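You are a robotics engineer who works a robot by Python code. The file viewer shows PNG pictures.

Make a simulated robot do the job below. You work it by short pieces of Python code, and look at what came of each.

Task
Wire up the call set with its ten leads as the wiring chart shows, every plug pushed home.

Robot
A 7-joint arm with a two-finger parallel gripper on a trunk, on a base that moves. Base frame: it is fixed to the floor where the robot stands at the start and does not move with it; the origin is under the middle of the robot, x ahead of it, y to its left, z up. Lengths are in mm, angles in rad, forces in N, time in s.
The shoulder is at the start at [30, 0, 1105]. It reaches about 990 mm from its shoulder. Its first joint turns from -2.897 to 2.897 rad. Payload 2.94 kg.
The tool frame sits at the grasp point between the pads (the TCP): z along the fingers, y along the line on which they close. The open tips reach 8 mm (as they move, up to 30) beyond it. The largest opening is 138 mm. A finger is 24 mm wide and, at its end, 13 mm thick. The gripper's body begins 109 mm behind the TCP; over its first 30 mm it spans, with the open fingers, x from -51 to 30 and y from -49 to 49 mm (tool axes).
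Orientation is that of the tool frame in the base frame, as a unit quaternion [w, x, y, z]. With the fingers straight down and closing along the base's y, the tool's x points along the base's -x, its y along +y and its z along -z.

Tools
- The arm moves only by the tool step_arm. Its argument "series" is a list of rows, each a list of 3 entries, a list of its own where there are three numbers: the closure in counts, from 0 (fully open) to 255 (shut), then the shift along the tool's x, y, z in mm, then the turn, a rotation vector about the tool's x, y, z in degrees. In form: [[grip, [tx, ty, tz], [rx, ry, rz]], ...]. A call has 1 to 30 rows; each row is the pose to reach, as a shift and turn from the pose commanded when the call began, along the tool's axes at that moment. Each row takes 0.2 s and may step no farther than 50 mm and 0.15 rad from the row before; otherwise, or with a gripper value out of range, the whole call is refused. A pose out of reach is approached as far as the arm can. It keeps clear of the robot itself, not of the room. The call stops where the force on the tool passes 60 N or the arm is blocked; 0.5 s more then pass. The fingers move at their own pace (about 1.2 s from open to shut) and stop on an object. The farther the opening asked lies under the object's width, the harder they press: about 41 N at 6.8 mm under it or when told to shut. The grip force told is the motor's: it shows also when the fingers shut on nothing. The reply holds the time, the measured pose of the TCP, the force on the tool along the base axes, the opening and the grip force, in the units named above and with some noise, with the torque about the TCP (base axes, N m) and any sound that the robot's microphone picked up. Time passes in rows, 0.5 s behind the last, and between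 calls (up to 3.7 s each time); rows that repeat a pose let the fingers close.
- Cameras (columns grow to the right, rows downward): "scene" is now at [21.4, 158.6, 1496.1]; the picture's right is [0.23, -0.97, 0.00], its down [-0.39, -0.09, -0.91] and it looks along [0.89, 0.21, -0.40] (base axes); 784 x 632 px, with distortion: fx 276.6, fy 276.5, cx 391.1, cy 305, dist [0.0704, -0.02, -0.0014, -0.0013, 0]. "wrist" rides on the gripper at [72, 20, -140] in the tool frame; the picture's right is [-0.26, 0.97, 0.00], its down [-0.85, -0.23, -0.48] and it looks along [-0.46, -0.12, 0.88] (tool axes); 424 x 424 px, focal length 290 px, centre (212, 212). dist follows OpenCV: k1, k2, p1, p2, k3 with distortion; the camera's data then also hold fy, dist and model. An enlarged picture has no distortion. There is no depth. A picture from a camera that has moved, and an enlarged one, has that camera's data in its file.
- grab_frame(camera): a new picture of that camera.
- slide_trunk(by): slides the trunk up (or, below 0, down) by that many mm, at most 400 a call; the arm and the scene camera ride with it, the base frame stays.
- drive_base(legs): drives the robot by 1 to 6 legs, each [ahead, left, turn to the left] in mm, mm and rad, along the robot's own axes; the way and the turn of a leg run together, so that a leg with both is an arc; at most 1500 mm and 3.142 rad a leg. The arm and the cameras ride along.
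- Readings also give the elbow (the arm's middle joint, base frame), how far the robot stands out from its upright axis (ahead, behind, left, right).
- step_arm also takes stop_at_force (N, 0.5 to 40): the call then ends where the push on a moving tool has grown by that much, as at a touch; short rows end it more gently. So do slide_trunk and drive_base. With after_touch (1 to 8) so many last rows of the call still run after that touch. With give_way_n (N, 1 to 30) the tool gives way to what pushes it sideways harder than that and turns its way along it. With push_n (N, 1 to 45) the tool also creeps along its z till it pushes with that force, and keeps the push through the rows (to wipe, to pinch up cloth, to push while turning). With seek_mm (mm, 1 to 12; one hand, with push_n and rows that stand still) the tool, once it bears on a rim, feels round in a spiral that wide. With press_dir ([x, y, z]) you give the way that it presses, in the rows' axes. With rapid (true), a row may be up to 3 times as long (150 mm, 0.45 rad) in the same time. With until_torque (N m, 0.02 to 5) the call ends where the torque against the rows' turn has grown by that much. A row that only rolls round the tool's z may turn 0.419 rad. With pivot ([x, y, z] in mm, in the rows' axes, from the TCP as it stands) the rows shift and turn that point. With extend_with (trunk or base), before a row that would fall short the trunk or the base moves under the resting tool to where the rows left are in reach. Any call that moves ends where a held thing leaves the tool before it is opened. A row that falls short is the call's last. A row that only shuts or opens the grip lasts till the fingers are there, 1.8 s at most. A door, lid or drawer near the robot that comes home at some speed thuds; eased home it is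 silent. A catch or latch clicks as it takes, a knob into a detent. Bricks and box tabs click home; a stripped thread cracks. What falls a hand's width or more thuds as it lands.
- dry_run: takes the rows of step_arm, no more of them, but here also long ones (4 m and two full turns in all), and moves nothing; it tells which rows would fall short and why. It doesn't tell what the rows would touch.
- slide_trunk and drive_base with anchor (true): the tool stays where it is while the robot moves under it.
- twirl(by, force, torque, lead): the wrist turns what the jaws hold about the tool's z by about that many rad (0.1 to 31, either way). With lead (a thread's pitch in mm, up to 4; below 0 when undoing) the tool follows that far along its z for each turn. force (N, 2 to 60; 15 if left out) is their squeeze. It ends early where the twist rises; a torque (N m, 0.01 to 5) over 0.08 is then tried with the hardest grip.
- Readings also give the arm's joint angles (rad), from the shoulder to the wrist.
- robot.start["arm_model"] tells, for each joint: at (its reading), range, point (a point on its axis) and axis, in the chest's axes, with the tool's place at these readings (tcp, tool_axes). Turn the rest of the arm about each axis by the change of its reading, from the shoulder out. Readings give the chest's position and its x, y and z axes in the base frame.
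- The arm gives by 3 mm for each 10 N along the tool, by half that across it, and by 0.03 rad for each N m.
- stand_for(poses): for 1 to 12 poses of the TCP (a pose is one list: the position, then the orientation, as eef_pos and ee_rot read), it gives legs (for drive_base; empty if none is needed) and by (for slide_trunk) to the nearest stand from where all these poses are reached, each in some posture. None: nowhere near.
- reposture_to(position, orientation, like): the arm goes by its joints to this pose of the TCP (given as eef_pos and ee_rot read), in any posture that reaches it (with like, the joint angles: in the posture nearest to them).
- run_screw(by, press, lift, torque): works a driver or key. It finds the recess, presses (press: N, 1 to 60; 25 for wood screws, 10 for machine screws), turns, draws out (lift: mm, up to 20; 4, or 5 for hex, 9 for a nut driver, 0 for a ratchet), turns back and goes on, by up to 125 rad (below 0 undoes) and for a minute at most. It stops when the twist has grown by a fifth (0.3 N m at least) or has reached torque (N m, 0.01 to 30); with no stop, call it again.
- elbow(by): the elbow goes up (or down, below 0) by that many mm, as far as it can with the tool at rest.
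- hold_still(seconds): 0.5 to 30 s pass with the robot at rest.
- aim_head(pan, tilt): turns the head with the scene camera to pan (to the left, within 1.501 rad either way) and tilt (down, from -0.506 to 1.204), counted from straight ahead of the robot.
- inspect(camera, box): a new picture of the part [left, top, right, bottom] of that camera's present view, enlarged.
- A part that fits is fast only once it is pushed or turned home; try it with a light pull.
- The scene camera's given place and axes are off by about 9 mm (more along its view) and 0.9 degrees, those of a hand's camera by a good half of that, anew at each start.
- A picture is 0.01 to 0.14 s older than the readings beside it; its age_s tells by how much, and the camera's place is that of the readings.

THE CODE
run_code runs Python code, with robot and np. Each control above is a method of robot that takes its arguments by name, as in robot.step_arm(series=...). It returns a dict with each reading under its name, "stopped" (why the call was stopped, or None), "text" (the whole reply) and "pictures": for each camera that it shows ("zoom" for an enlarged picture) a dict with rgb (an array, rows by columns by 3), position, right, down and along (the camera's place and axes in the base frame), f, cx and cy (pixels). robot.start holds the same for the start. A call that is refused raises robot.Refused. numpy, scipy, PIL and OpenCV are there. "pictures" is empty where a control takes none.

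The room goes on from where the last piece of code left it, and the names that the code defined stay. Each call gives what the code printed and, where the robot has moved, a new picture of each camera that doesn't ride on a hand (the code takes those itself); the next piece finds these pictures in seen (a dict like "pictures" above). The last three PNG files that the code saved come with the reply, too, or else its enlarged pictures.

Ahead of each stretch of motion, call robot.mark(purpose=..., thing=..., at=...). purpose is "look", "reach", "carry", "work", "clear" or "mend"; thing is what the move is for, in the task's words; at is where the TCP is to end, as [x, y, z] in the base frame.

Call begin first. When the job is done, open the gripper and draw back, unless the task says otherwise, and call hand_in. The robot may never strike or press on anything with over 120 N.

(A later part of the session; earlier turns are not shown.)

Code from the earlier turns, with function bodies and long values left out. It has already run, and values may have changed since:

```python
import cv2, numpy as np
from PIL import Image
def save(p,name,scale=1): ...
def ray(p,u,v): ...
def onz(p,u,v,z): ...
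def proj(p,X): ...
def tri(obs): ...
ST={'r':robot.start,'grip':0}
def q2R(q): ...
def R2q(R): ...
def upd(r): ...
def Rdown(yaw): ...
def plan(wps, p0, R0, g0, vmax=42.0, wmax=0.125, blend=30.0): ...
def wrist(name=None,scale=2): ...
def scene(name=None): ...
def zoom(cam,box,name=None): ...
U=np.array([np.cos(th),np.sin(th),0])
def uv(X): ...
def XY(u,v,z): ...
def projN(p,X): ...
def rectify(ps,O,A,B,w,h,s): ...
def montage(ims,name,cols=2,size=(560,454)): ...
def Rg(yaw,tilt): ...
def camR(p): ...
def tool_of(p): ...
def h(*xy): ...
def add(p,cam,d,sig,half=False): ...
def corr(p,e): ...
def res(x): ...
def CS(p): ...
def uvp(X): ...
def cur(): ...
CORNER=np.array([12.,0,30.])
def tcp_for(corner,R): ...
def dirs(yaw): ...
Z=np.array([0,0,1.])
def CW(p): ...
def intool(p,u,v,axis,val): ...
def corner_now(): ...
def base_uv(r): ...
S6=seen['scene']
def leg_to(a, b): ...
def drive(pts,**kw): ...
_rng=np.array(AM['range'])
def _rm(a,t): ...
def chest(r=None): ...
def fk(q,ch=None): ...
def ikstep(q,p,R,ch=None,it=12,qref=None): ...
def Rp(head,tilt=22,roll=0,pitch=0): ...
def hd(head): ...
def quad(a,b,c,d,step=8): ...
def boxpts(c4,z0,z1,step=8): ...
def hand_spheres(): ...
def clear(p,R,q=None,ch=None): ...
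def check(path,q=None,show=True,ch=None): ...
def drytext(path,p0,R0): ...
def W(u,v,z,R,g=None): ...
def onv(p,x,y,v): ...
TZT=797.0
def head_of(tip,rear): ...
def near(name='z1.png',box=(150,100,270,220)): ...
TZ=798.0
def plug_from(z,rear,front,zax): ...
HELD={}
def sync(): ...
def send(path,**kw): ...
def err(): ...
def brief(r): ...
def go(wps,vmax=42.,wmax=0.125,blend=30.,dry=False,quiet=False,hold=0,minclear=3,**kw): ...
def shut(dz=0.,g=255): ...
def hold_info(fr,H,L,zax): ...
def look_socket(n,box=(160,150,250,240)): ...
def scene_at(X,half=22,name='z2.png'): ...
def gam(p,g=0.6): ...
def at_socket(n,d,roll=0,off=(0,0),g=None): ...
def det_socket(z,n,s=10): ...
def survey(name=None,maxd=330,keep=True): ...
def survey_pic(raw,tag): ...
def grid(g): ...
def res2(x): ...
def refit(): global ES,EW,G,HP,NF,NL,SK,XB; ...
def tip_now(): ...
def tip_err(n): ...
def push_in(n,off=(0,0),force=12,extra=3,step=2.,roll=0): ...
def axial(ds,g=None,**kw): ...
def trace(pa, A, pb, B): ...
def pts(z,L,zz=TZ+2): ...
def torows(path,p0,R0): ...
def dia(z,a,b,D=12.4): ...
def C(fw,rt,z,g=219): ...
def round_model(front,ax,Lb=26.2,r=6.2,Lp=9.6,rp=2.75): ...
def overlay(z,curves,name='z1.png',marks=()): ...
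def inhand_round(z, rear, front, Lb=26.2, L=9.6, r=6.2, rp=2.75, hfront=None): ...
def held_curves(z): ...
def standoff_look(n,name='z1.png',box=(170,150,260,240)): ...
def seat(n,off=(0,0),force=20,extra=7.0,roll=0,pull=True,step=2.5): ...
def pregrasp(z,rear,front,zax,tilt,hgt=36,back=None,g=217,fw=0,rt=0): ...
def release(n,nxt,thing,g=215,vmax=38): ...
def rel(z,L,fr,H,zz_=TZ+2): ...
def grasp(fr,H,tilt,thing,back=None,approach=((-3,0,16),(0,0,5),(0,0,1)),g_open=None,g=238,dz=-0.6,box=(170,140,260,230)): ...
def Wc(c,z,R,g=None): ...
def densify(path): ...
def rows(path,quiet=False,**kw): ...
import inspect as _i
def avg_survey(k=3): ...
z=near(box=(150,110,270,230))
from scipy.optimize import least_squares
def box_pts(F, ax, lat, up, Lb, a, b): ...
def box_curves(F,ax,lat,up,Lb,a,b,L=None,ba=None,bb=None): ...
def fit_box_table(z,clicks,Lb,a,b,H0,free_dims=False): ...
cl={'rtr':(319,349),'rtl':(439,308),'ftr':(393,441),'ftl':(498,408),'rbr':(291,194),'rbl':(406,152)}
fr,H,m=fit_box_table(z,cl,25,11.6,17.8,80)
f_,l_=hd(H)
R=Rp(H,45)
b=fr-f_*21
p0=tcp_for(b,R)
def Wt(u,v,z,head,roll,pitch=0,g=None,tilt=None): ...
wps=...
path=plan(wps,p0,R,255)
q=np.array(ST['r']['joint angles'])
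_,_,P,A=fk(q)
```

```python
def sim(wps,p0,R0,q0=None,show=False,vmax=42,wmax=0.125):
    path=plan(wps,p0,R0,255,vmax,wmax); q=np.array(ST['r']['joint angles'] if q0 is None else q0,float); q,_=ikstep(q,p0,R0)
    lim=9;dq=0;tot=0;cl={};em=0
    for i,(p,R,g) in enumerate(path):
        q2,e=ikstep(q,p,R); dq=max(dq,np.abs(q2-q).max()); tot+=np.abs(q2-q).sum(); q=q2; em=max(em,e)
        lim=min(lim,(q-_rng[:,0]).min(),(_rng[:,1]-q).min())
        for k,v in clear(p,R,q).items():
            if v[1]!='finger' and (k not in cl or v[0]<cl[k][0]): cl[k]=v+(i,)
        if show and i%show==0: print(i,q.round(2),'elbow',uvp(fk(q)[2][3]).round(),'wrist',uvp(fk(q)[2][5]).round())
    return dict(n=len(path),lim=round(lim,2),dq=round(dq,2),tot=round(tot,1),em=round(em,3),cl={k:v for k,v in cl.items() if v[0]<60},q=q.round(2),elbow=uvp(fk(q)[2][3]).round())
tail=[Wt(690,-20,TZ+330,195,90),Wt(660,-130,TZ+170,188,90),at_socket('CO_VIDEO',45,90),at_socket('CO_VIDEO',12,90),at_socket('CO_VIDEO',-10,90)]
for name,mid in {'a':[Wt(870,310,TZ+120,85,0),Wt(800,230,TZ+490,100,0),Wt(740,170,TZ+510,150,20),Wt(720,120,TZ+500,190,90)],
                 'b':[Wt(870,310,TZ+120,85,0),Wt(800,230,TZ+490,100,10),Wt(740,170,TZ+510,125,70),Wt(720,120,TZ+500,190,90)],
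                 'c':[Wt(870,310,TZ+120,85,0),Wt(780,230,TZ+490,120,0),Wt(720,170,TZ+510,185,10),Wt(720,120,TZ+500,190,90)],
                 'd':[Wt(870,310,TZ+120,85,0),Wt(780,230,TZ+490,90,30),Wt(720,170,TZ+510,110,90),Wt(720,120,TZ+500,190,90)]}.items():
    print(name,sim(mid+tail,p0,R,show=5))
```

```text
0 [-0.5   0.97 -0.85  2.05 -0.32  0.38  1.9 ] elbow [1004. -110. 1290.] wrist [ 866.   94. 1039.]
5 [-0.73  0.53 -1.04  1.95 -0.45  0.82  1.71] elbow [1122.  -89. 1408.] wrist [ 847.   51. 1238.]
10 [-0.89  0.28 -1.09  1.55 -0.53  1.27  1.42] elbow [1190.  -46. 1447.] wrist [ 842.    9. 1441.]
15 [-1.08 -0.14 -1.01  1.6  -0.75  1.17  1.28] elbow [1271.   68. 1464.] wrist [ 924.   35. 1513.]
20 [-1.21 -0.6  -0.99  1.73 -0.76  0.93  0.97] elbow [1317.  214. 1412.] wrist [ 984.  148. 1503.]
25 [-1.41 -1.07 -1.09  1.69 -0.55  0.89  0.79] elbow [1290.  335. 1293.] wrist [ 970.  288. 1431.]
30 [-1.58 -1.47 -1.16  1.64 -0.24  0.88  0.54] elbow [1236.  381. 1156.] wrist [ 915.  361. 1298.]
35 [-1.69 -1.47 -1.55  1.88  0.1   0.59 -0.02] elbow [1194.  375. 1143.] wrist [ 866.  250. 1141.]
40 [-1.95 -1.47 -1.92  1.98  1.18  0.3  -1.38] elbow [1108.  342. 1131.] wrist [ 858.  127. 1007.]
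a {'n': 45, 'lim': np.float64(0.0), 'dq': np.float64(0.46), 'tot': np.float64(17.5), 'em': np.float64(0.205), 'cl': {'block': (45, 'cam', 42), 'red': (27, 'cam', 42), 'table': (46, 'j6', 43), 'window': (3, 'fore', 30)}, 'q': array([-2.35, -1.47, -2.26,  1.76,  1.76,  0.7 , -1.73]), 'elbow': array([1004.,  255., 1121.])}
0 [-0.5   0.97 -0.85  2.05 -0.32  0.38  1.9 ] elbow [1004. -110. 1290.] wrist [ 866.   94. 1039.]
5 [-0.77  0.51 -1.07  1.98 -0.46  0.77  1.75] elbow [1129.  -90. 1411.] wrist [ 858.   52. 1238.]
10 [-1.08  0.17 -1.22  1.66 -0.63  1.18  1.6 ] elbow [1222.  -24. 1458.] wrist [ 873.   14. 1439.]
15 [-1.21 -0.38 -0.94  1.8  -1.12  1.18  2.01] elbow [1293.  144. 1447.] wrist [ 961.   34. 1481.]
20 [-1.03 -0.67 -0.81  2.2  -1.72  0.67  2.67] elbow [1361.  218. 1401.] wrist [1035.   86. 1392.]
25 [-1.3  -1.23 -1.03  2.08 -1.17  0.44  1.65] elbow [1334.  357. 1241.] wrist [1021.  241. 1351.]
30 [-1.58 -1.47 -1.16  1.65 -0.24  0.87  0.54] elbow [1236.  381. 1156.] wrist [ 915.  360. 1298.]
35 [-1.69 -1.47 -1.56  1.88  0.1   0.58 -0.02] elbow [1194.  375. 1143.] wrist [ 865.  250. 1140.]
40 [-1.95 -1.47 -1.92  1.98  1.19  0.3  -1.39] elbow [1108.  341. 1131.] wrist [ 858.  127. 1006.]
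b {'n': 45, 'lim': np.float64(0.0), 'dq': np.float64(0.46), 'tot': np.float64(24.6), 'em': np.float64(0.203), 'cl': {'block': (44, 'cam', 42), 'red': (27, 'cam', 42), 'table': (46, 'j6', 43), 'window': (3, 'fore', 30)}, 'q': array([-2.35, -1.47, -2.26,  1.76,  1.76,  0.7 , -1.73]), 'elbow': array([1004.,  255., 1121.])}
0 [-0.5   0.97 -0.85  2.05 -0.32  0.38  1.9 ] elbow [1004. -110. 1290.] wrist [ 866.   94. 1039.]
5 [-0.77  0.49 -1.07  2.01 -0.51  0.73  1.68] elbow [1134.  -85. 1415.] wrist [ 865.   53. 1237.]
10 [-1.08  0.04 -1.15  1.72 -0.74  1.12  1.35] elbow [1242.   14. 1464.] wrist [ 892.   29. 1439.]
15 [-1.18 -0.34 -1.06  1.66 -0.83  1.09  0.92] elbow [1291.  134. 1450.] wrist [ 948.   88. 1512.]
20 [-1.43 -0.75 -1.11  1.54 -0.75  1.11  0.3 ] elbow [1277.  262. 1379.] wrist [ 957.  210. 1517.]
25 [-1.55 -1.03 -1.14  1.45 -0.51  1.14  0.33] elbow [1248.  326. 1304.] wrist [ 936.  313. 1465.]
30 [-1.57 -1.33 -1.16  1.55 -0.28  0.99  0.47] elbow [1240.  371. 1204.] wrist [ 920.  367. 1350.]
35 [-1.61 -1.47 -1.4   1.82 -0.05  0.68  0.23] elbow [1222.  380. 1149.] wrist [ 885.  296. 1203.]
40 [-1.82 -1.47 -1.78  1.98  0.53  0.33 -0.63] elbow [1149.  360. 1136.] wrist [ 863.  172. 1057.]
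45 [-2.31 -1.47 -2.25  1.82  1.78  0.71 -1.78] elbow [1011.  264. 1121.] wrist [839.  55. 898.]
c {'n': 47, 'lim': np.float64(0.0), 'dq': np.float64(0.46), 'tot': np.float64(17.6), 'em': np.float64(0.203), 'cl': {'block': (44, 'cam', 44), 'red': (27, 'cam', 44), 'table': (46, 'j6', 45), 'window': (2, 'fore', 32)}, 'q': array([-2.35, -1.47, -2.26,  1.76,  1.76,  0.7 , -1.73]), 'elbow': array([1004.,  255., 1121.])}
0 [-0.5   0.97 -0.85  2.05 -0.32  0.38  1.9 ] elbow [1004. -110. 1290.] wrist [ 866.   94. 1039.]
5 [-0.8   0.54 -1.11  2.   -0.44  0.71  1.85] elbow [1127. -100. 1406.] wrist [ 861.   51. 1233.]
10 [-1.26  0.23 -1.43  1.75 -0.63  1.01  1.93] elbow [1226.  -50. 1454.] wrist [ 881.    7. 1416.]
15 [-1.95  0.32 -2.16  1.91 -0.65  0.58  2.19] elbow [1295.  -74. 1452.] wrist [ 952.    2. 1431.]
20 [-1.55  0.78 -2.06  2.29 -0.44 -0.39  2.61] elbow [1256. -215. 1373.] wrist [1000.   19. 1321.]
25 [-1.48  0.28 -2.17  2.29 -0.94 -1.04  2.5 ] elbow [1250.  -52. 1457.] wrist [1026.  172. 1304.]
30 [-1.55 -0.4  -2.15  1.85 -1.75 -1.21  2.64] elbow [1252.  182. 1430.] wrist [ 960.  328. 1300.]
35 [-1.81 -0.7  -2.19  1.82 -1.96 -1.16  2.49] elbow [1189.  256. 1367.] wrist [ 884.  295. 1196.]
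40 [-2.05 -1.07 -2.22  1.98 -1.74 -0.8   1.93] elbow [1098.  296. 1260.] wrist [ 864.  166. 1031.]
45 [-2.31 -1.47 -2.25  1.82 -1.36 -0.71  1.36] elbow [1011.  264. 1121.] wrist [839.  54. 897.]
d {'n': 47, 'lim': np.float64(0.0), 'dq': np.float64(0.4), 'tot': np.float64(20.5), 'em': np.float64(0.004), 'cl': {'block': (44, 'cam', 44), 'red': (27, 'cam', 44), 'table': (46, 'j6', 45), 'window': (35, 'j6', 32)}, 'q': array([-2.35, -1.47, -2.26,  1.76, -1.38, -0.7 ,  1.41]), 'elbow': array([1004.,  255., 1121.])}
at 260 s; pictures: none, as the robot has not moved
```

```python
def sim(wps,p0,R0,q0=None,show=False,vmax=42,wmax=0.125,ch=None):
    path=plan(wps,p0,R0,255,vmax,wmax); q=np.array(ST['r']['joint angles'] if q0 is None else q0,float); q,_=ikstep(q,p0,R0,ch)
    lim=9;dq=0;tot=0;cl={};em=0
    for i,(p,R,g) in enumerate(path):
        q2,e=ikstep(q,p,R,ch); dq=max(dq,np.abs(q2-q).max()); tot+=np.abs(q2-q).sum(); q=q2; em=max(em,e)
        lim=min(lim,(q-_rng[:,0]).min(),(_rng[:,1]-q).min())
        for k,v in clear(p,R,q,ch).items():
            if v[1]!='finger' and (k not in cl or v[0]<cl[k][0]): cl[k]=v+(i,)
        if show and i%show==0: print(i,q.round(2),'elbow',uvp(fk(q,ch)[2][3]).round(),'wrist',uvp(fk(q,ch)[2][5]).round())
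    return dict(n=len(path),lim=round(float(lim),2),dq=round(float(dq),2),tot=round(float(tot),1),em=round(float(em),3),cl={k:v for k,v in cl.items() if v[0]<60},q=q.round(2),elbow=uvp(fk(q,ch)[2][3]).round())
t_,M_=chest(); chU=(t_+Z*128,M_)
qg,_=ikstep(ST['r']['joint angles'],p0,R)
qn=qg.copy()
for i in range(20): qn,_=ikstep(qn,p0,R,qref=np.array([qn[0],qn[1],0,qn[3],qn[4],qn[5],qn[6]]))
print(qg.round(2),qn.round(2),uvp(fk(qn)[2][3]))
for q0 in (qg,qn):
  for name,mid in {'a':[Wt(850,250,TZ+330,100,0),Wt(810,210,TZ+440,140,30),Wt(750,120,TZ+495,183,88)],
                 'c':[Wt(850,250,TZ+330,120,0),Wt(810,210,TZ+440,170,20),Wt(750,120,TZ+495,183,88)],
                 'd':[Wt(850,250,TZ+330,100,30),Wt(810,210,TZ+440,130,80),Wt(750,120,TZ+495,183,88)]}.items():
    print(name,sim(mid+tail,p0+Z*128,R,q0,show=6,ch=chU))
```

```text
[-0.48  1.02 -0.84  2.05 -0.3   0.34  1.92] [ 0.21  0.77 -0.    2.05 -1.34  0.81  2.69] [1011.9   73.4 1339.8]
0 [-0.52  0.97 -0.86  2.07 -0.32  0.35  1.91] elbow [1006. -115. 1418.] wrist [ 872.   90. 1166.]
6 [-1.08  0.36 -1.28  2.22 -0.66  0.53  1.76] elbow [1194.  -82. 1566.] wrist [ 929.   30. 1364.]
12 [-2.86  0.4  -2.57  2.57 -0.07 -0.06  0.55] elbow [1388.  -20. 1576.] wrist [1091.  -69. 1394.]
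18 [-1.75 -0.16 -2.56  2.18 -1.75 -1.09  2.24] elbow [1246.  106. 1584.] wrist [1033.  290. 1373.]
24 [-1.94 -0.72 -2.52  1.97 -1.82 -1.24  2.16] elbow [1163.  255. 1486.] wrist [ 929.  304. 1228.]
30 [-2.25 -1.26 -2.52  1.84 -1.69 -0.99  1.73] elbow [1036.  277. 1317.] wrist [ 864.  166. 1031.]
36 [-2.62 -1.47 -2.57  1.5  -1.32 -1.05  1.5 ] elbow [ 955.  179. 1242.] wrist [789.  53. 959.]
a {'n': 37, 'lim': 0.0, 'dq': 1.05, 'tot': 22.4, 'em': 1.366, 'cl': {'block': (44, 'cam', 34), 'red': (27, 'cam', 34), 'window': (52, 'j6', 22), 'table': (49, 'palm', 35)}, 'q': array([-2.62, -1.47, -2.57,  1.5 , -1.32, -1.05,  1.5 ]), 'elbow': array([ 955.,  179., 1242.])}
0 [-0.54  0.97 -0.87  2.1  -0.34  0.31  1.9 ] elbow [1008. -119. 1419.] wrist [ 880.   90. 1166.]
6 [-1.42  0.27 -1.74  2.41 -0.86  0.2   1.51] elbow [1239.  -60. 1582.] wrist [ 997.   74. 1364.]
12 [-1.75  0.13 -2.57  2.24  1.15  0.77 -1.22] elbow [1268.    6. 1594.] wrist [1055.  236. 1434.]
18 [-1.74 -0.27 -2.55  2.03  1.2   1.18 -0.95] elbow [1239.  144. 1572.] wrist [1012.  330. 1378.]
24 [-1.92 -0.72 -2.49  1.97  1.31  1.23 -0.97] elbow [1168.  258. 1486.] wrist [ 930.  305. 1230.]
30 [-2.24 -1.27 -2.5   1.84  1.44  0.97 -1.41] elbow [1040.  281. 1314.] wrist [ 864.  166. 1032.]
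36 [-2.62 -1.47 -2.57  1.5   1.82  1.05 -1.65] elbow [ 955.  179. 1242.] wrist [789.  53. 959.]
c {'n': 37, 'lim': 0.0, 'dq': 1.17, 'tot': 20.4, 'em': 1.125, 'cl': {'block': (44, 'cam', 34), 'red': (27, 'cam', 34), 'window': (47, 'j6', 21), 'table': (49, 'palm', 35)}, 'q': array([-2.62, -1.47, -2.57,  1.5 ,  1.82,  1.05, -1.65]), 'elbow': array([ 955.,  179., 1242.])}
0 [-0.54  0.97 -0.88  2.11 -0.32  0.29  1.94] elbow [1010. -121. 1418.] wrist [ 883.   90. 1167.]
6 [-1.31  0.62 -1.68  2.56 -0.4  -0.24  1.97] elbow [1203. -167. 1528.] wrist [1031.   57. 1318.]
12 [-1.16  0.05 -1.87  2.57 -0.63 -1.07  1.7 ] elbow [1250.   31. 1593.] wrist [1084.  181. 1322.]
18 [-1.32 -0.61 -2.02  2.21 -1.74 -0.95  2.16] elbow [1299.  245. 1520.] wrist [1035.  305. 1296.]
24 [-1.84 -1.07 -2.21  1.91 -2.07 -0.93  2.19] elbow [1159.  328. 1388.] wrist [ 890.  270. 1169.]
30 [-2.28 -1.47 -2.44  1.77 -1.64 -0.86  1.54] elbow [1022.  276. 1245.] wrist [860. 117. 976.]
d {'n': 35, 'lim': 0.0, 'dq': 0.21, 'tot': 15.9, 'em': 0.372, 'cl': {'block': (45, 'cam', 32), 'red': (27, 'cam', 32), 'window': (51, 'j6', 20), 'table': (49, 'palm', 33)}, 'q': array([-2.62, -1.47, -2.57,  1.5 , -1.32, -1.05,  1.5 ]), 'elbow': array([ 955.,  179., 1242.])}
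0 [ 0.2   0.72  0.01  2.07 -1.32  0.82  2.65] elbow [1024.   69. 1482.] wrist [ 872.   90. 1166.]
6 [ 0.2   0.13  0.16  2.22 -1.12  0.81  2.13] elbow [1202.   34. 1585.] wrist [ 929.   30. 1364.]
12 [-0.37 -0.36 -0.75  2.42 -0.58  0.1   1.04] elbow [1368.   88. 1579.] wrist [1059.  146. 1421.]
18 [-1.15 -1.23 -1.33  2.18 -0.5   0.44  0.64] elbow [1380.  350. 1362.] wrist [1033.  290. 1373.]
24 [-1.48 -1.47 -1.64  1.97  0.17  0.59 -0.16] elbow [1269.  386. 1268.] wrist [ 929.  304. 1234.]
30 [-2.01 -1.47 -2.2   1.84  1.09  0.65 -1.27] elbow [1094.  334. 1251.] wrist [ 861.  172. 1043.]
36 [-2.62 -1.47 -2.57  1.5   1.82  1.05 -1.65] elbow [ 955.  179. 1242.] wrist [789.  53. 959.]
a {'n': 37, 'lim': 0.0, 'dq': 0.37, 'tot': 19.5, 'em': 0.322, 'cl': {'block': (44, 'cam', 34), 'red': (27, 'cam', 34), 'window': (5, 'elbow', 23), 'table': (49, 'palm', 35)}, 'q': array([-2.62, -1.47, -2.57,  1.5 ,  1.82,  1.05, -1.65]), 'elbow': array([ 955.,  179., 1242.])}
0 [ 0.2   0.7   0.    2.1  -1.36  0.8   2.67] elbow [1027.   68. 1485.] wrist [ 880.   90. 1166.]
6 [ 0.25 -0.03  0.05  2.41 -1.33  0.45  1.91] elbow [1259.   29. 1594.] wrist [ 997.   74. 1364.]
12 [-0.83 -0.63 -1.23  2.24 -0.3   0.41  0.04] elbow [1391.  201. 1530.] wrist [1055.  236. 1435.]
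18 [-1.18 -1.11 -1.44  2.03 -0.05  0.63  0.03] elbow [1363.  339. 1396.] wrist [1012.  330. 1378.]
24 [-1.47 -1.47 -1.64  1.97  0.17  0.6  -0.16] elbow [1271.  386. 1268.] wrist [ 930.  305. 1235.]
30 [-2.01 -1.47 -2.19  1.84  1.09  0.65 -1.27] elbow [1095.  334. 1251.] wrist [ 861.  173. 1044.]
36 [-2.62 -1.47 -2.57  1.5   1.82  1.05 -1.65] elbow [ 955.  179. 1242.] wrist [789.  53. 959.]
c {'n': 37, 'lim': 0.0, 'dq': 0.59, 'tot': 19.1, 'em': 0.322, 'cl': {'block': (44, 'cam', 34), 'red': (27, 'cam', 34), 'window': (5, 'elbow', 23), 'table': (49, 'palm', 35)}, 'q': array([-2.62, -1.47, -2.57,  1.5 ,  1.82,  1.05, -1.65]), 'elbow': array([ 955.,  179., 1242.])}
0 [ 0.19  0.7  -0.    2.11 -1.38  0.79  2.74] elbow [1028.   66. 1487.] wrist [ 883.   90. 1167.]
6 [ 0.18 -0.    0.03  2.56 -2.06  0.56  3.  ] elbow [1249.   30. 1593.] wrist [1031.   57. 1318.]
12 [-1.04 -1.36 -1.38  2.57 -2.76  0.81  2.99] elbow [1419.  351. 1316.] wrist [1098.  208. 1299.]
18 [-1.15 -1.3  -1.52  2.21 -2.73 -0.34  2.9 ] elbow [1380.  360. 1330.] wrist [1035.  305. 1296.]
24 [-1.64 -1.47 -1.81  1.91 -2.77 -0.61  2.69] elbow [1213.  380. 1263.] wrist [ 890.  271. 1174.]
30 [-2.28 -1.47 -2.43  1.77 -1.64 -0.86  1.54] elbow [1023.  277. 1245.] wrist [860. 118. 977.]
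d {'n': 35, 'lim': 0.0, 'dq': 0.85, 'tot': 18.9, 'em': 0.814, 'cl': {'block': (45, 'cam', 32), 'red': (27, 'cam', 32), 'window': (6, 'elbow', 23), 'table': (49, 'palm', 33)}, 'q': array([-2.62, -1.47, -2.57,  1.5 , -1.32, -1.05,  1.5 ]), 'elbow': array([ 955.,  179., 1242.])}
at 260 s; pictures: none, as the robot has not moved
```

```python
import itertools
res_=[]
for back,up in [(0,0),(0,128),(120,0),(120,128),(170,100)]:
    ch=(t_+U*back+Z*up,M_)
    for nm0,qs in (('as is',qg),('elbow up',qn)):
        q0=qs.copy()
        for s_ in np.linspace(0,1,10): q0,_=ikstep(q0,p0,R,(t_+(U*back+Z*up)*s_,M_))
        for name,mid in {'a':[Wt(820,280,TZ+330,90,0),Wt(740,240,TZ+470,120,10),Wt(720,110,TZ+495,183,88)],
                 'b':[Wt(840,260,TZ+330,100,0),Wt(770,210,TZ+450,140,30),Wt(740,110,TZ+495,183,88)],
                 'c':[Wt(820,260,TZ+330,120,0),Wt(750,210,TZ+450,170,20),Wt(740,110,TZ+495,183,88)],
                 'd':[Wt(820,260,TZ+330,100,30),Wt(750,210,TZ+450,130,80),Wt(740,110,TZ+495,183,88)]}.items():
            o=sim(mid+tail,p0,R,q0,ch=ch)
            if o['lim']>0.1: print(back,up,nm0,name,o)
```

```text
0 0 elbow up a {'n': 41, 'lim': 0.37, 'dq': 0.24, 'tot': 14.9, 'em': 0.0, 'cl': {'block': (44, 'cam', 38), 'red': (27, 'cam', 38), 'table': (47, 'j6', 39)}, 'q': array([ 0.15,  1.13,  0.07,  1.76,  2.2 ,  1.37, -1.41]), 'elbow': array([ 944.,   64., 1226.])}
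0 0 elbow up c {'n': 40, 'lim': 0.18, 'dq': 0.33, 'tot': 16.0, 'em': 0.0, 'cl': {'block': (44, 'cam', 37), 'red': (27, 'cam', 37), 'table': (43, 'j6', 38)}, 'q': array([-0.11,  1.16, -0.25,  1.76,  2.38,  1.56, -1.24]), 'elbow': array([ 942.,  -16., 1220.])}
120 0 as is a {'n': 41, 'lim': 0.56, 'dq': 0.2, 'tot': 13.5, 'em': 0.0, 'cl': {'block': (44, 'cam', 38), 'red': (27, 'cam', 38), 'table': (41, 'j6', 40)}, 'q': array([ 0.2 ,  1.31,  0.19,  1.24,  2.04,  1.11, -1.15]), 'elbow': array([1050.,   77., 1164.])}
120 0 as is b {'n': 40, 'lim': 0.39, 'dq': 0.33, 'tot': 14.0, 'em': 0.0, 'cl': {'block': (44, 'cam', 37), 'red': (27, 'cam', 37), 'table': (38, 'j6', 39)}, 'q': array([ 0.01,  1.31, -0.11,  1.24,  2.25,  1.26, -1.05]), 'elbow': array([1046.,   22., 1166.])}
120 0 as is c {'n': 40, 'lim': 0.51, 'dq': 0.31, 'tot': 13.9, 'em': 0.0, 'cl': {'block': (44, 'cam', 37), 'red': (27, 'cam', 37), 'table': (40, 'j6', 39)}, 'q': array([ 0.16,  1.31,  0.12,  1.24,  2.09,  1.14, -1.13]), 'elbow': array([1048.,   65., 1166.])}
120 0 as is d {'n': 38, 'lim': 0.2, 'dq': 0.18, 'tot': 13.5, 'em': 0.0, 'cl': {'block': (44, 'cam', 35), 'red': (27, 'cam', 35), 'table': (35, 'j6', 37)}, 'q': array([-0.18,  1.36, -0.44,  1.24, -0.65, -1.4 ,  2.24]), 'elbow': array([1050.,  -36., 1150.])}
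120 0 elbow up a {'n': 41, 'lim': 0.23, 'dq': 0.2, 'tot': 14.8, 'em': 0.0, 'cl': {'block': (44, 'cam', 38), 'red': (27, 'cam', 38), 'table': (39, 'j6', 40)}, 'q': array([ 0.7 ,  1.78,  1.26,  1.24,  0.92,  0.41, -1.06]), 'elbow': array([1108.,  217., 1021.])}
120 0 elbow up b {'n': 40, 'lim': 0.63, 'dq': 0.34, 'tot': 14.7, 'em': 0.0, 'cl': {'block': (44, 'cam', 37), 'red': (27, 'cam', 37), 'table': (43, 'j6', 39)}, 'q': array([ 0.46,  1.43,  0.66,  1.24,  1.69,  0.82, -1.26]), 'elbow': array([1066.,  157., 1128.])}
120 0 elbow up c {'n': 40, 'lim': 0.47, 'dq': 0.32, 'tot': 14.5, 'em': 0.0, 'cl': {'block': (44, 'cam', 37), 'red': (27, 'cam', 37), 'table': (43, 'j6', 39)}, 'q': array([ 0.61,  1.59,  0.97,  1.24,  1.38,  0.61, -1.25]), 'elbow': array([1085.,  198., 1080.])}
120 128 as is a {'n': 41, 'lim': 0.33, 'dq': 0.29, 'tot': 15.5, 'em': 0.0, 'cl': {'block': (44, 'cam', 38), 'red': (27, 'cam', 38), 'table': (41, 'j6', 40)}, 'q': array([ 0.34,  1.73,  0.54,  0.88,  1.64,  0.95, -1.19]), 'elbow': array([1063.,  113., 1146.])}
120 128 as is c {'n': 40, 'lim': 0.13, 'dq': 0.4, 'tot': 16.9, 'em': 0.0, 'cl': {'block': (44, 'cam', 37), 'red': (27, 'cam', 37), 'table': (39, 'j6', 39)}, 'q': array([ 0.53,  1.93,  1.08,  0.88,  1.  ,  0.68, -1.1 ]), 'elbow': array([1096.,  156., 1093.])}
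120 128 as is d {'n': 38, 'lim': 0.15, 'dq': 0.17, 'tot': 12.7, 'em': 0.0, 'cl': {'block': (44, 'cam', 35), 'red': (27, 'cam', 35), 'table': (36, 'j6', 37)}, 'q': array([-0.09,  1.69, -0.35,  0.88, -0.64, -1.33,  2.18]), 'elbow': array([1050.,   -5., 1158.])}
170 100 as is a {'n': 41, 'lim': 0.24, 'dq': 0.23, 'tot': 15.2, 'em': 0.0, 'cl': {'block': (44, 'cam', 38), 'red': (27, 'cam', 38), 'table': (35, 'j6', 40)}, 'q': array([ 0.26,  1.82,  0.65,  0.54,  1.41,  0.89, -0.9 ]), 'elbow': array([1114.,   82., 1091.])}
170 100 as is b {'n': 40, 'lim': 0.18, 'dq': 0.36, 'tot': 16.8, 'em': 0.0, 'cl': {'block': (44, 'cam', 37), 'red': (27, 'cam', 37), 'table': (34, 'j6', 39)}, 'q': array([ 0.32,  1.88,  0.97,  0.54,  1.04,  0.8 , -0.86]), 'elbow': array([1122.,   95., 1076.])}
170 100 as is c {'n': 40, 'lim': 0.18, 'dq': 0.31, 'tot': 15.9, 'em': 0.0, 'cl': {'block': (44, 'cam', 37), 'red': (27, 'cam', 37), 'table': (35, 'j6', 39)}, 'q': array([ 0.32,  1.87,  0.93,  0.54,  1.09,  0.81, -0.87]), 'elbow': array([1121.,   94., 1078.])}
170 100 as is d {'n': 38, 'lim': 0.29, 'dq': 0.23, 'tot': 13.0, 'em': 0.0, 'cl': {'block': (44, 'cam', 35), 'red': (27, 'cam', 35), 'table': (33, 'j6', 37)}, 'q': array([-0.02,  1.77, -0.32,  0.54, -0.75, -1.15,  2.35]), 'elbow': array([1106.,   19., 1101.])}
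at 260 s; pictures: none, as the robot has not moved
```

```python
s0=robot.start['pictures']['scene']; im=s0['rgb'].copy()
for u0,col in((1315,(0,255,0)),(1435,(255,0,0))):
  for zz_ in (0,700):
    P=np.array([proj(s0,XY(u0+283*np.cos(a),25+283*np.sin(a),zz_)) for a in np.linspace(0,6.284,40)])
    cv2.polylines(im,[P.astype(np.int32)],False,col,1)
Image.fromarray(im).resize((1176,948),Image.LANCZOS).save('s0.png')
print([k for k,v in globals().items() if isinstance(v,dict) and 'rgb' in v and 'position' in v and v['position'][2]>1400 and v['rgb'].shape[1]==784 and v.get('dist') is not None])
```

```text
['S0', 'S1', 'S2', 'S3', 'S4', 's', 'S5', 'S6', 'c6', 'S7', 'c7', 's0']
at 260 s; pictures: s0.png
```

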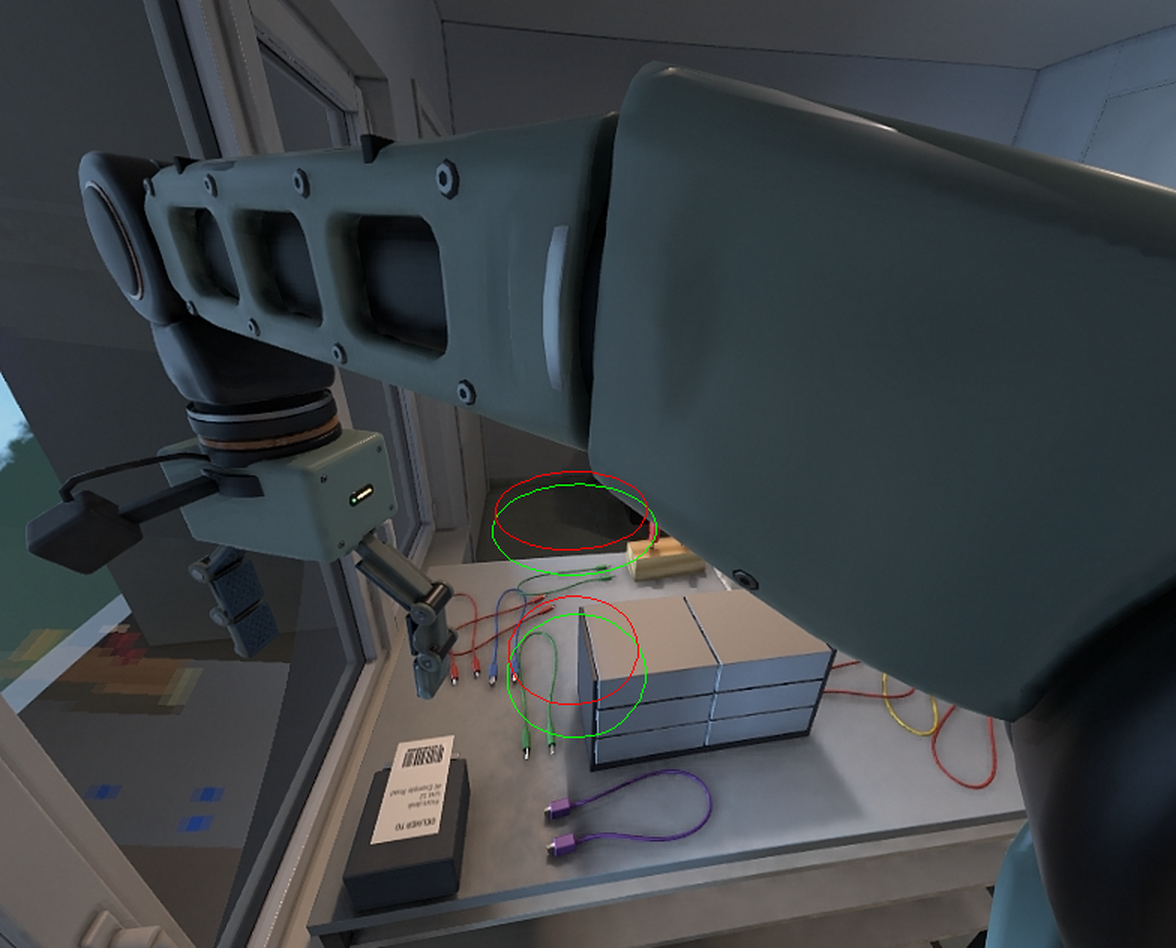

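```python
ims=[]
for k in ['S1','S2','S3','S4','S5','S6','S7']:
    s_=globals()[k]; X=XY(1500,25,0); d=X-s_['position']; 
    print(k,uvp(s_['position']).round(), proj(s_,X).round(), round(float(d@s_['along'])))
    u_,v_=proj(s_,X)
    if d@s_['along']>0 and 0<u_<784 and 0<v_<632:
        im=s_['rgb'].copy()
        P=np.array([proj(s_,XY(1435+283*np.cos(a),25+283*np.sin(a),0)) for a in np.linspace(0,6.284,40)])
        cv2.polylines(im,[P.astype(np.int32)],False,(255,0,0),1); ims.append(im)
Image.fromarray(np.vstack([np.hstack((ims+[np.zeros_like(ims[0])]*4)[i:i+2]) for i in (0,2)])).save('s0.png')
```

```text
S1 [  75.  142. 1496.] [382. 421.] 1911
S2 [ -17.   63. 1463.] [ 11. 537.] 1156
S3 [  55.  146. 1449.] [387. 272.] 2036
S4 [  55.  146. 1448.] [387. 272.] 2036
S5 [  55.  146. 1450.] [387. 272.] 2036
S6 [ 774. -954. 1450.] [273. 327.] 1740
S7 [1317. -129. 1450.] [419. 615.] 1002
at 260 s; pictures: s0.png
```

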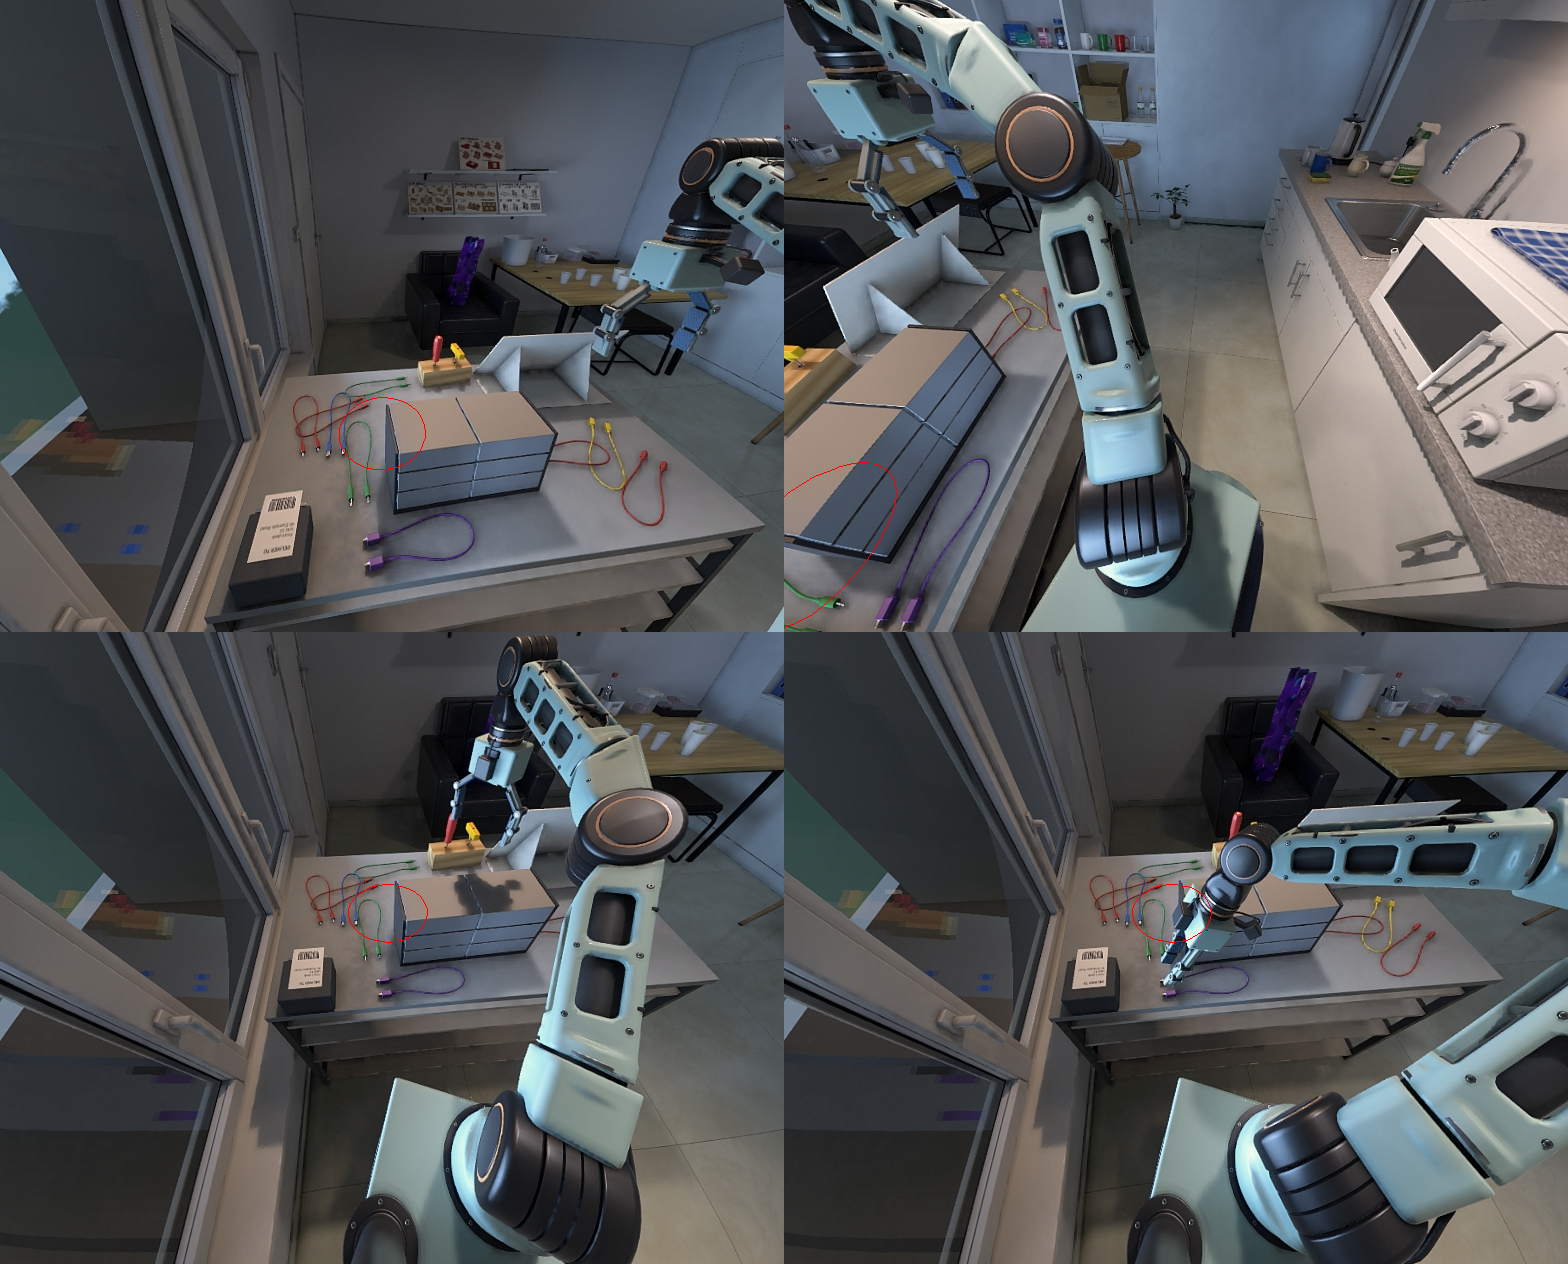

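```python
s_=S6; im=s_['rgb'].copy()
P=np.array([proj(s_,XY(1435+283*np.cos(a),25+283*np.sin(a),0)) for a in np.linspace(0,6.284,40)])
cv2.polylines(im,[P.astype(np.int32)],False,(255,0,0),1); im=(255*(im/255.)**0.6).astype(np.uint8)
Image.fromarray(im).resize((1176,948),Image.LANCZOS).save('s0.png')
```

```text
at 260 s; pictures: s0.png
```

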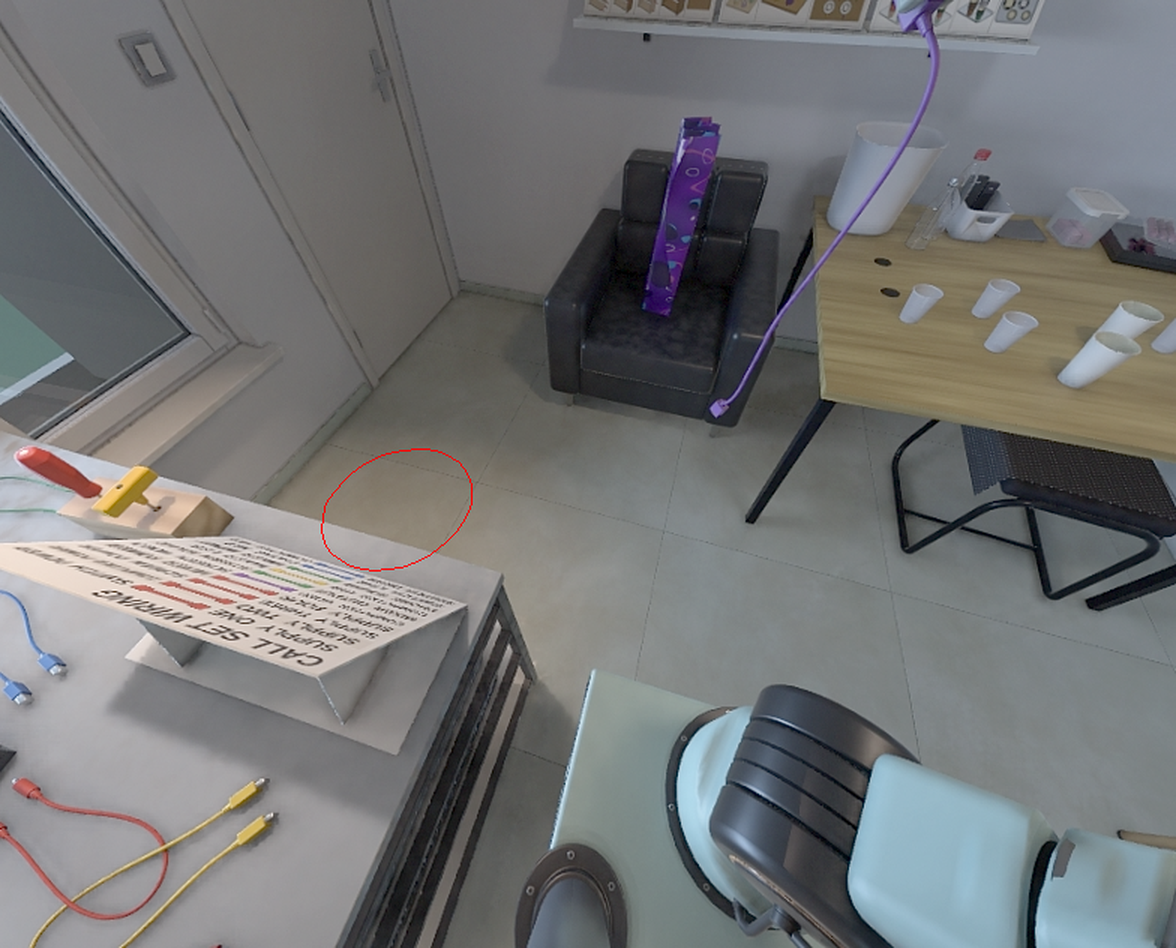

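```python
robot.mark(purpose='reach',thing='purple plug (stand back to have room for lifting the lead)',at=list(cur()[0]))
r=upd(robot.drive_base(legs=[[-120,0,0]],anchor=True)); brief(r); print(base_uv(r),r['text'][:400]); sync()
z=near(box=(150,110,270,230))
fr_old=fr.copy(); overlay(z,box_curves(*m,10,4.7,14.5),'z1.png')
```

```text
t 263.1 F uvz [-0.6  0.5 -0.6] T [0.0, -0.03, -0.01] open 24.9 gf 0.0 J [-0.351, 1.054, -0.733, 1.538, -0.227, 0.805, 1.847] stopped None
[1430.8   26.  -177.9] t: 263.1
eef_pos: [734.9, 560.5, 866.9]
ee_rot: [-0.247, 0.709, -0.591, -0.295]
wrist_force: [-0.7, 0.3, -0.6]
torque: [0.0, -0.03, -0.01]
opening: 24.9
grip_force: 0.0
joint angles: [-0.351, 1.054, -0.733, 1.538, -0.227, 0.805, 1.847]
elbow: [1048.5, 312.1, 1261.2]
trunk travel left (down, up): [-325.0, 129.0]
robot x, y, heading: [1332.9, 520.8, -2.751]
stands out: [627.0, 283.0, 283.0, 293.0]
c
at 263 s; pictures: scene, z1.png
```

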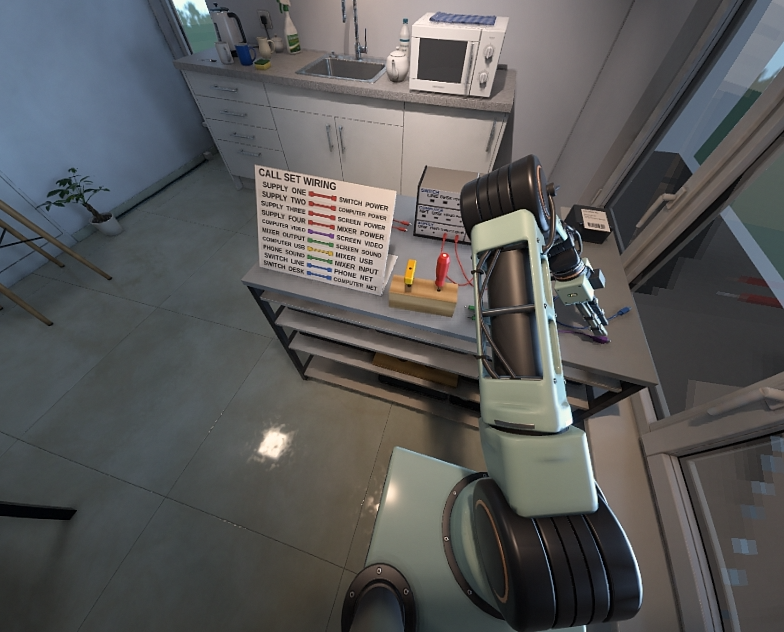

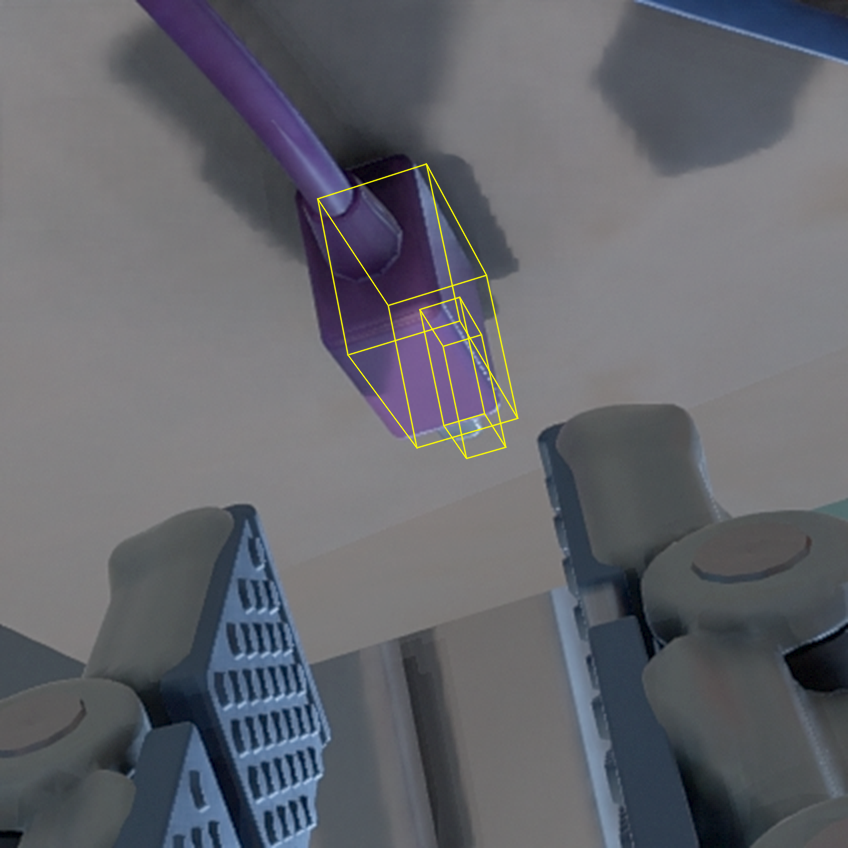

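```python
cl2={k:(v[0]+4,v[1]-3) for k,v in cl.items()}
fr,H,m=fit_box_table(z,cl2,25,12.0,17.7,85)
z=grasp(fr,H,45,'purple plug',back=21,approach=((-8,0,18),(-1,0,6),(0,0,1.5)),g=255,dz=0.5)
```

```text
front [890.6 321.  806.7] head 85.3 dz -0.2 dims [25.  12.  17.7] rms 1.8
t 265.7 F uvz [-0.1 -0.8  1.8] T [0.03, 0.01, -0.01] open 12.4 gf 41.3 J [-0.342, 1.105, -0.731, 1.609, -0.253, 0.628, 1.841] stopped None
   >> mean force: [-0.06, 0.23, 2.27]
corner [887.9 302.3 797.9] want [888.9 300.1 797.5] (array([-1. ,  2.1,  0.4]), array([ 0.12, -0.27, -0.01]))
at 266 s; pictures: scene, z1.png
```

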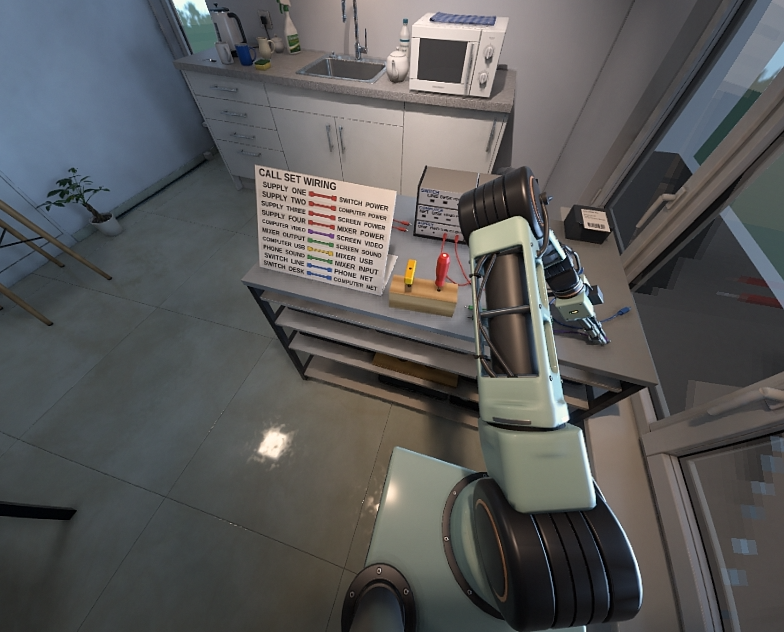

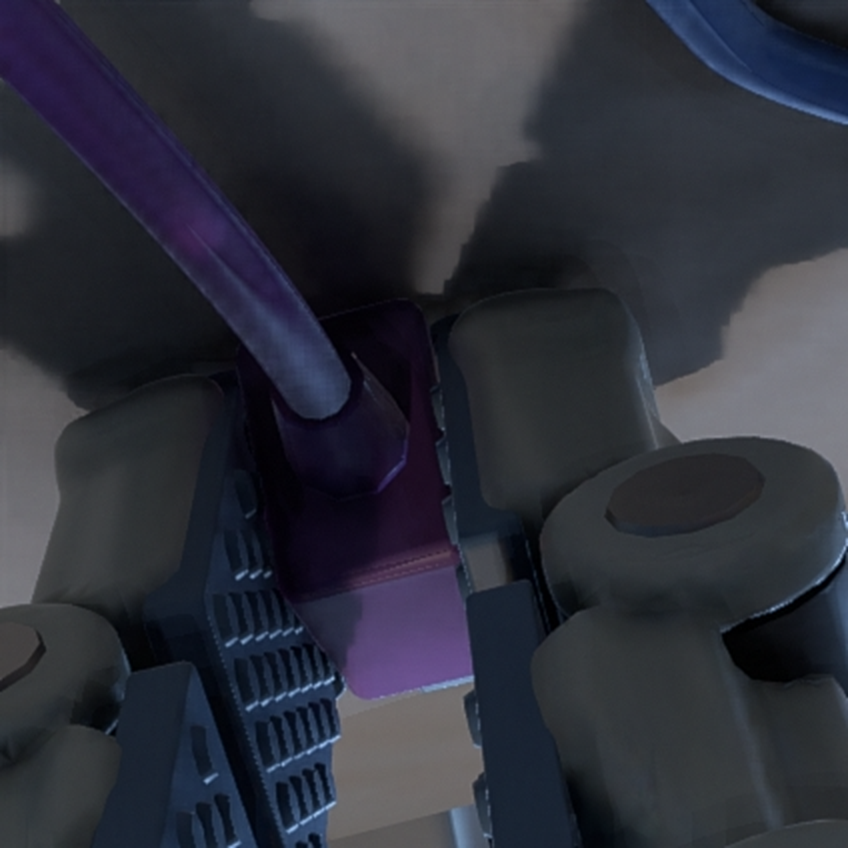

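```python
def inhand_box(z,clicks,Lb,a,b,L,ba,bb,tilt0,hc=0.6,sig=(0.7,1.0)):
    # a across the pads, b in the pads' plane
    p,R=z['tool']
    def frame(x):
        t=np.radians(x[2]); ax=np.array([-np.cos(t),0,np.sin(t)]); up=np.array([-np.sin(t),0,-np.cos(t)])
        return np.array([x[0],x[3],x[1]]),ax,np.array([0,1.,0]),up
    def res(x):
        F,ax,lat,up=frame(x); P=box_pts(F,ax,lat,up,Lb,a,b)
        low=(CORNER-(F-ax*Lb/2-up*b/2))@up
        return np.r_[np.concatenate([(proj(z,p+R.apply(P[k]))-h(*v))*2/3 for k,v in clicks.items()]),(low-hc)/sig[0],(x[2]-tilt0)/sig[1],x[3]/0.3]
    s=least_squares(res,[-10,38,tilt0,0]); F,ax,lat,up=frame(s.x)
    print('front in tool',F.round(2),'tilt %.1f'%s.x[2],'corner behind front %.1f, above bottom %.1f'%((F-CORNER)@ax,(CORNER-F)@up+b/2),'res',s.fun.round(1))
    F[1]=0
    HELD.clear(); HELD.update(tip=F+ax*L,L=L,tilt=float(s.x[2]),ax=ax,up=up,kind='box',dims=(Lb,a,b,L,ba,bb))
_hc_round=held_curves if 'box' not in _i.getsource(held_curves) else _hc_round
def held_curves(z):
    if HELD['kind']!='box': return _hc_round(z)
    p,R=z['tool']; Lb,a,b,L,ba,bb=HELD['dims']
    return box_curves(p+R.apply(HELD['tip']-HELD['ax']*L),R.apply(HELD['ax']),R.apply([0,1.,0]),R.apply(HELD['up']),Lb,a,b,L,ba,bb)
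inhand_box(z,{'rbr':(232,351),'rbl':(425,294),'rtr':(283,604),'ftr':(354,703)},25,12.2,17.7,10,4.7,14.5,45)
overlay(z,held_curves(z),'z2.png')
sync(); pc,Rc=ST['cmd']
tail=[Wt(690,-20,TZ+330,195,90),Wt(660,-130,TZ+170,188,90),at_socket('CO_VIDEO',45,90),at_socket('CO_VIDEO',12,90),at_socket('CO_VIDEO',-10,90)]
mid=[Wt(885,318,TZ+110,85,0),Wt(850,270,TZ+340,95,0),Wt(790,220,TZ+470,125,15),Wt(740,110,TZ+500,183,88)]
print(sim(mid+tail,pc,Rc,show=4))
```

```text
front in tool [-9.08  0.08 37.85] tilt 45.5 corner behind front 20.4, above bottom -0.7 res [ 0.9 -1.5 -2.4  2.  -0.1 -0.8  1.5 -0.2 -1.8  0.5  0.3]
0 [-0.35  1.07 -0.74  1.61 -0.26  0.66  1.82] elbow [1091.  -72. 1256.] wrist [ 869.   94. 1040.]
4 [-0.44  0.77 -0.81  1.59 -0.34  0.89  1.66] elbow [1155.  -72. 1348.] wrist [ 866.   64. 1199.]
8 [-0.51  0.54 -0.83  1.42 -0.4   1.11  1.44] elbow [1216.  -56. 1403.] wrist [ 879.   33. 1358.]
12 [-0.56  0.2  -0.78  1.5  -0.43  0.86  1.16] elbow [1312.   -4. 1454.] wrist [ 965.   53. 1462.]
16 [-0.28  0.09 -0.66  1.57  0.34  0.69  0.49] elbow [1342.   31. 1462.] wrist [1011.  150. 1471.]
20 [ 0.04  0.2  -0.61  1.59  1.23  1.01 -0.2 ] elbow [1304.   49. 1453.] wrist [1017.  250. 1421.]
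24 [ 0.28  0.45 -0.5   1.52  1.69  1.49 -0.39] elbow [1230.   88. 1417.] wrist [ 981.  322. 1332.]
28 [ 0.26  0.69 -0.38  1.5   1.81  1.61 -0.58] elbow [1159.   96. 1364.] wrist [ 908.  284. 1203.]
32 [ 0.15  0.92 -0.28  1.51  1.93  1.53 -0.81] elbow [1101.   73. 1298.] wrist [ 865.  195. 1067.]
36 [ 0.03  1.15 -0.15  1.52  2.21  1.39 -1.11] elbow [1061.   31. 1222.] wrist [873.  81. 929.]
{'n': 40, 'lim': 0.4, 'dq': 0.27, 'tot': 13.6, 'em': 0.0, 'cl': {'block': (45, 'cam', 37), 'red': (26, 'cam', 37), 'table': (38, 'j6', 39)}, 'q': array([ 0.  ,  1.31, -0.12,  1.24,  2.27,  1.26, -1.05]), 'elbow': array([1047.,   21., 1166.])}
at 266 s; pictures: z2.png
```

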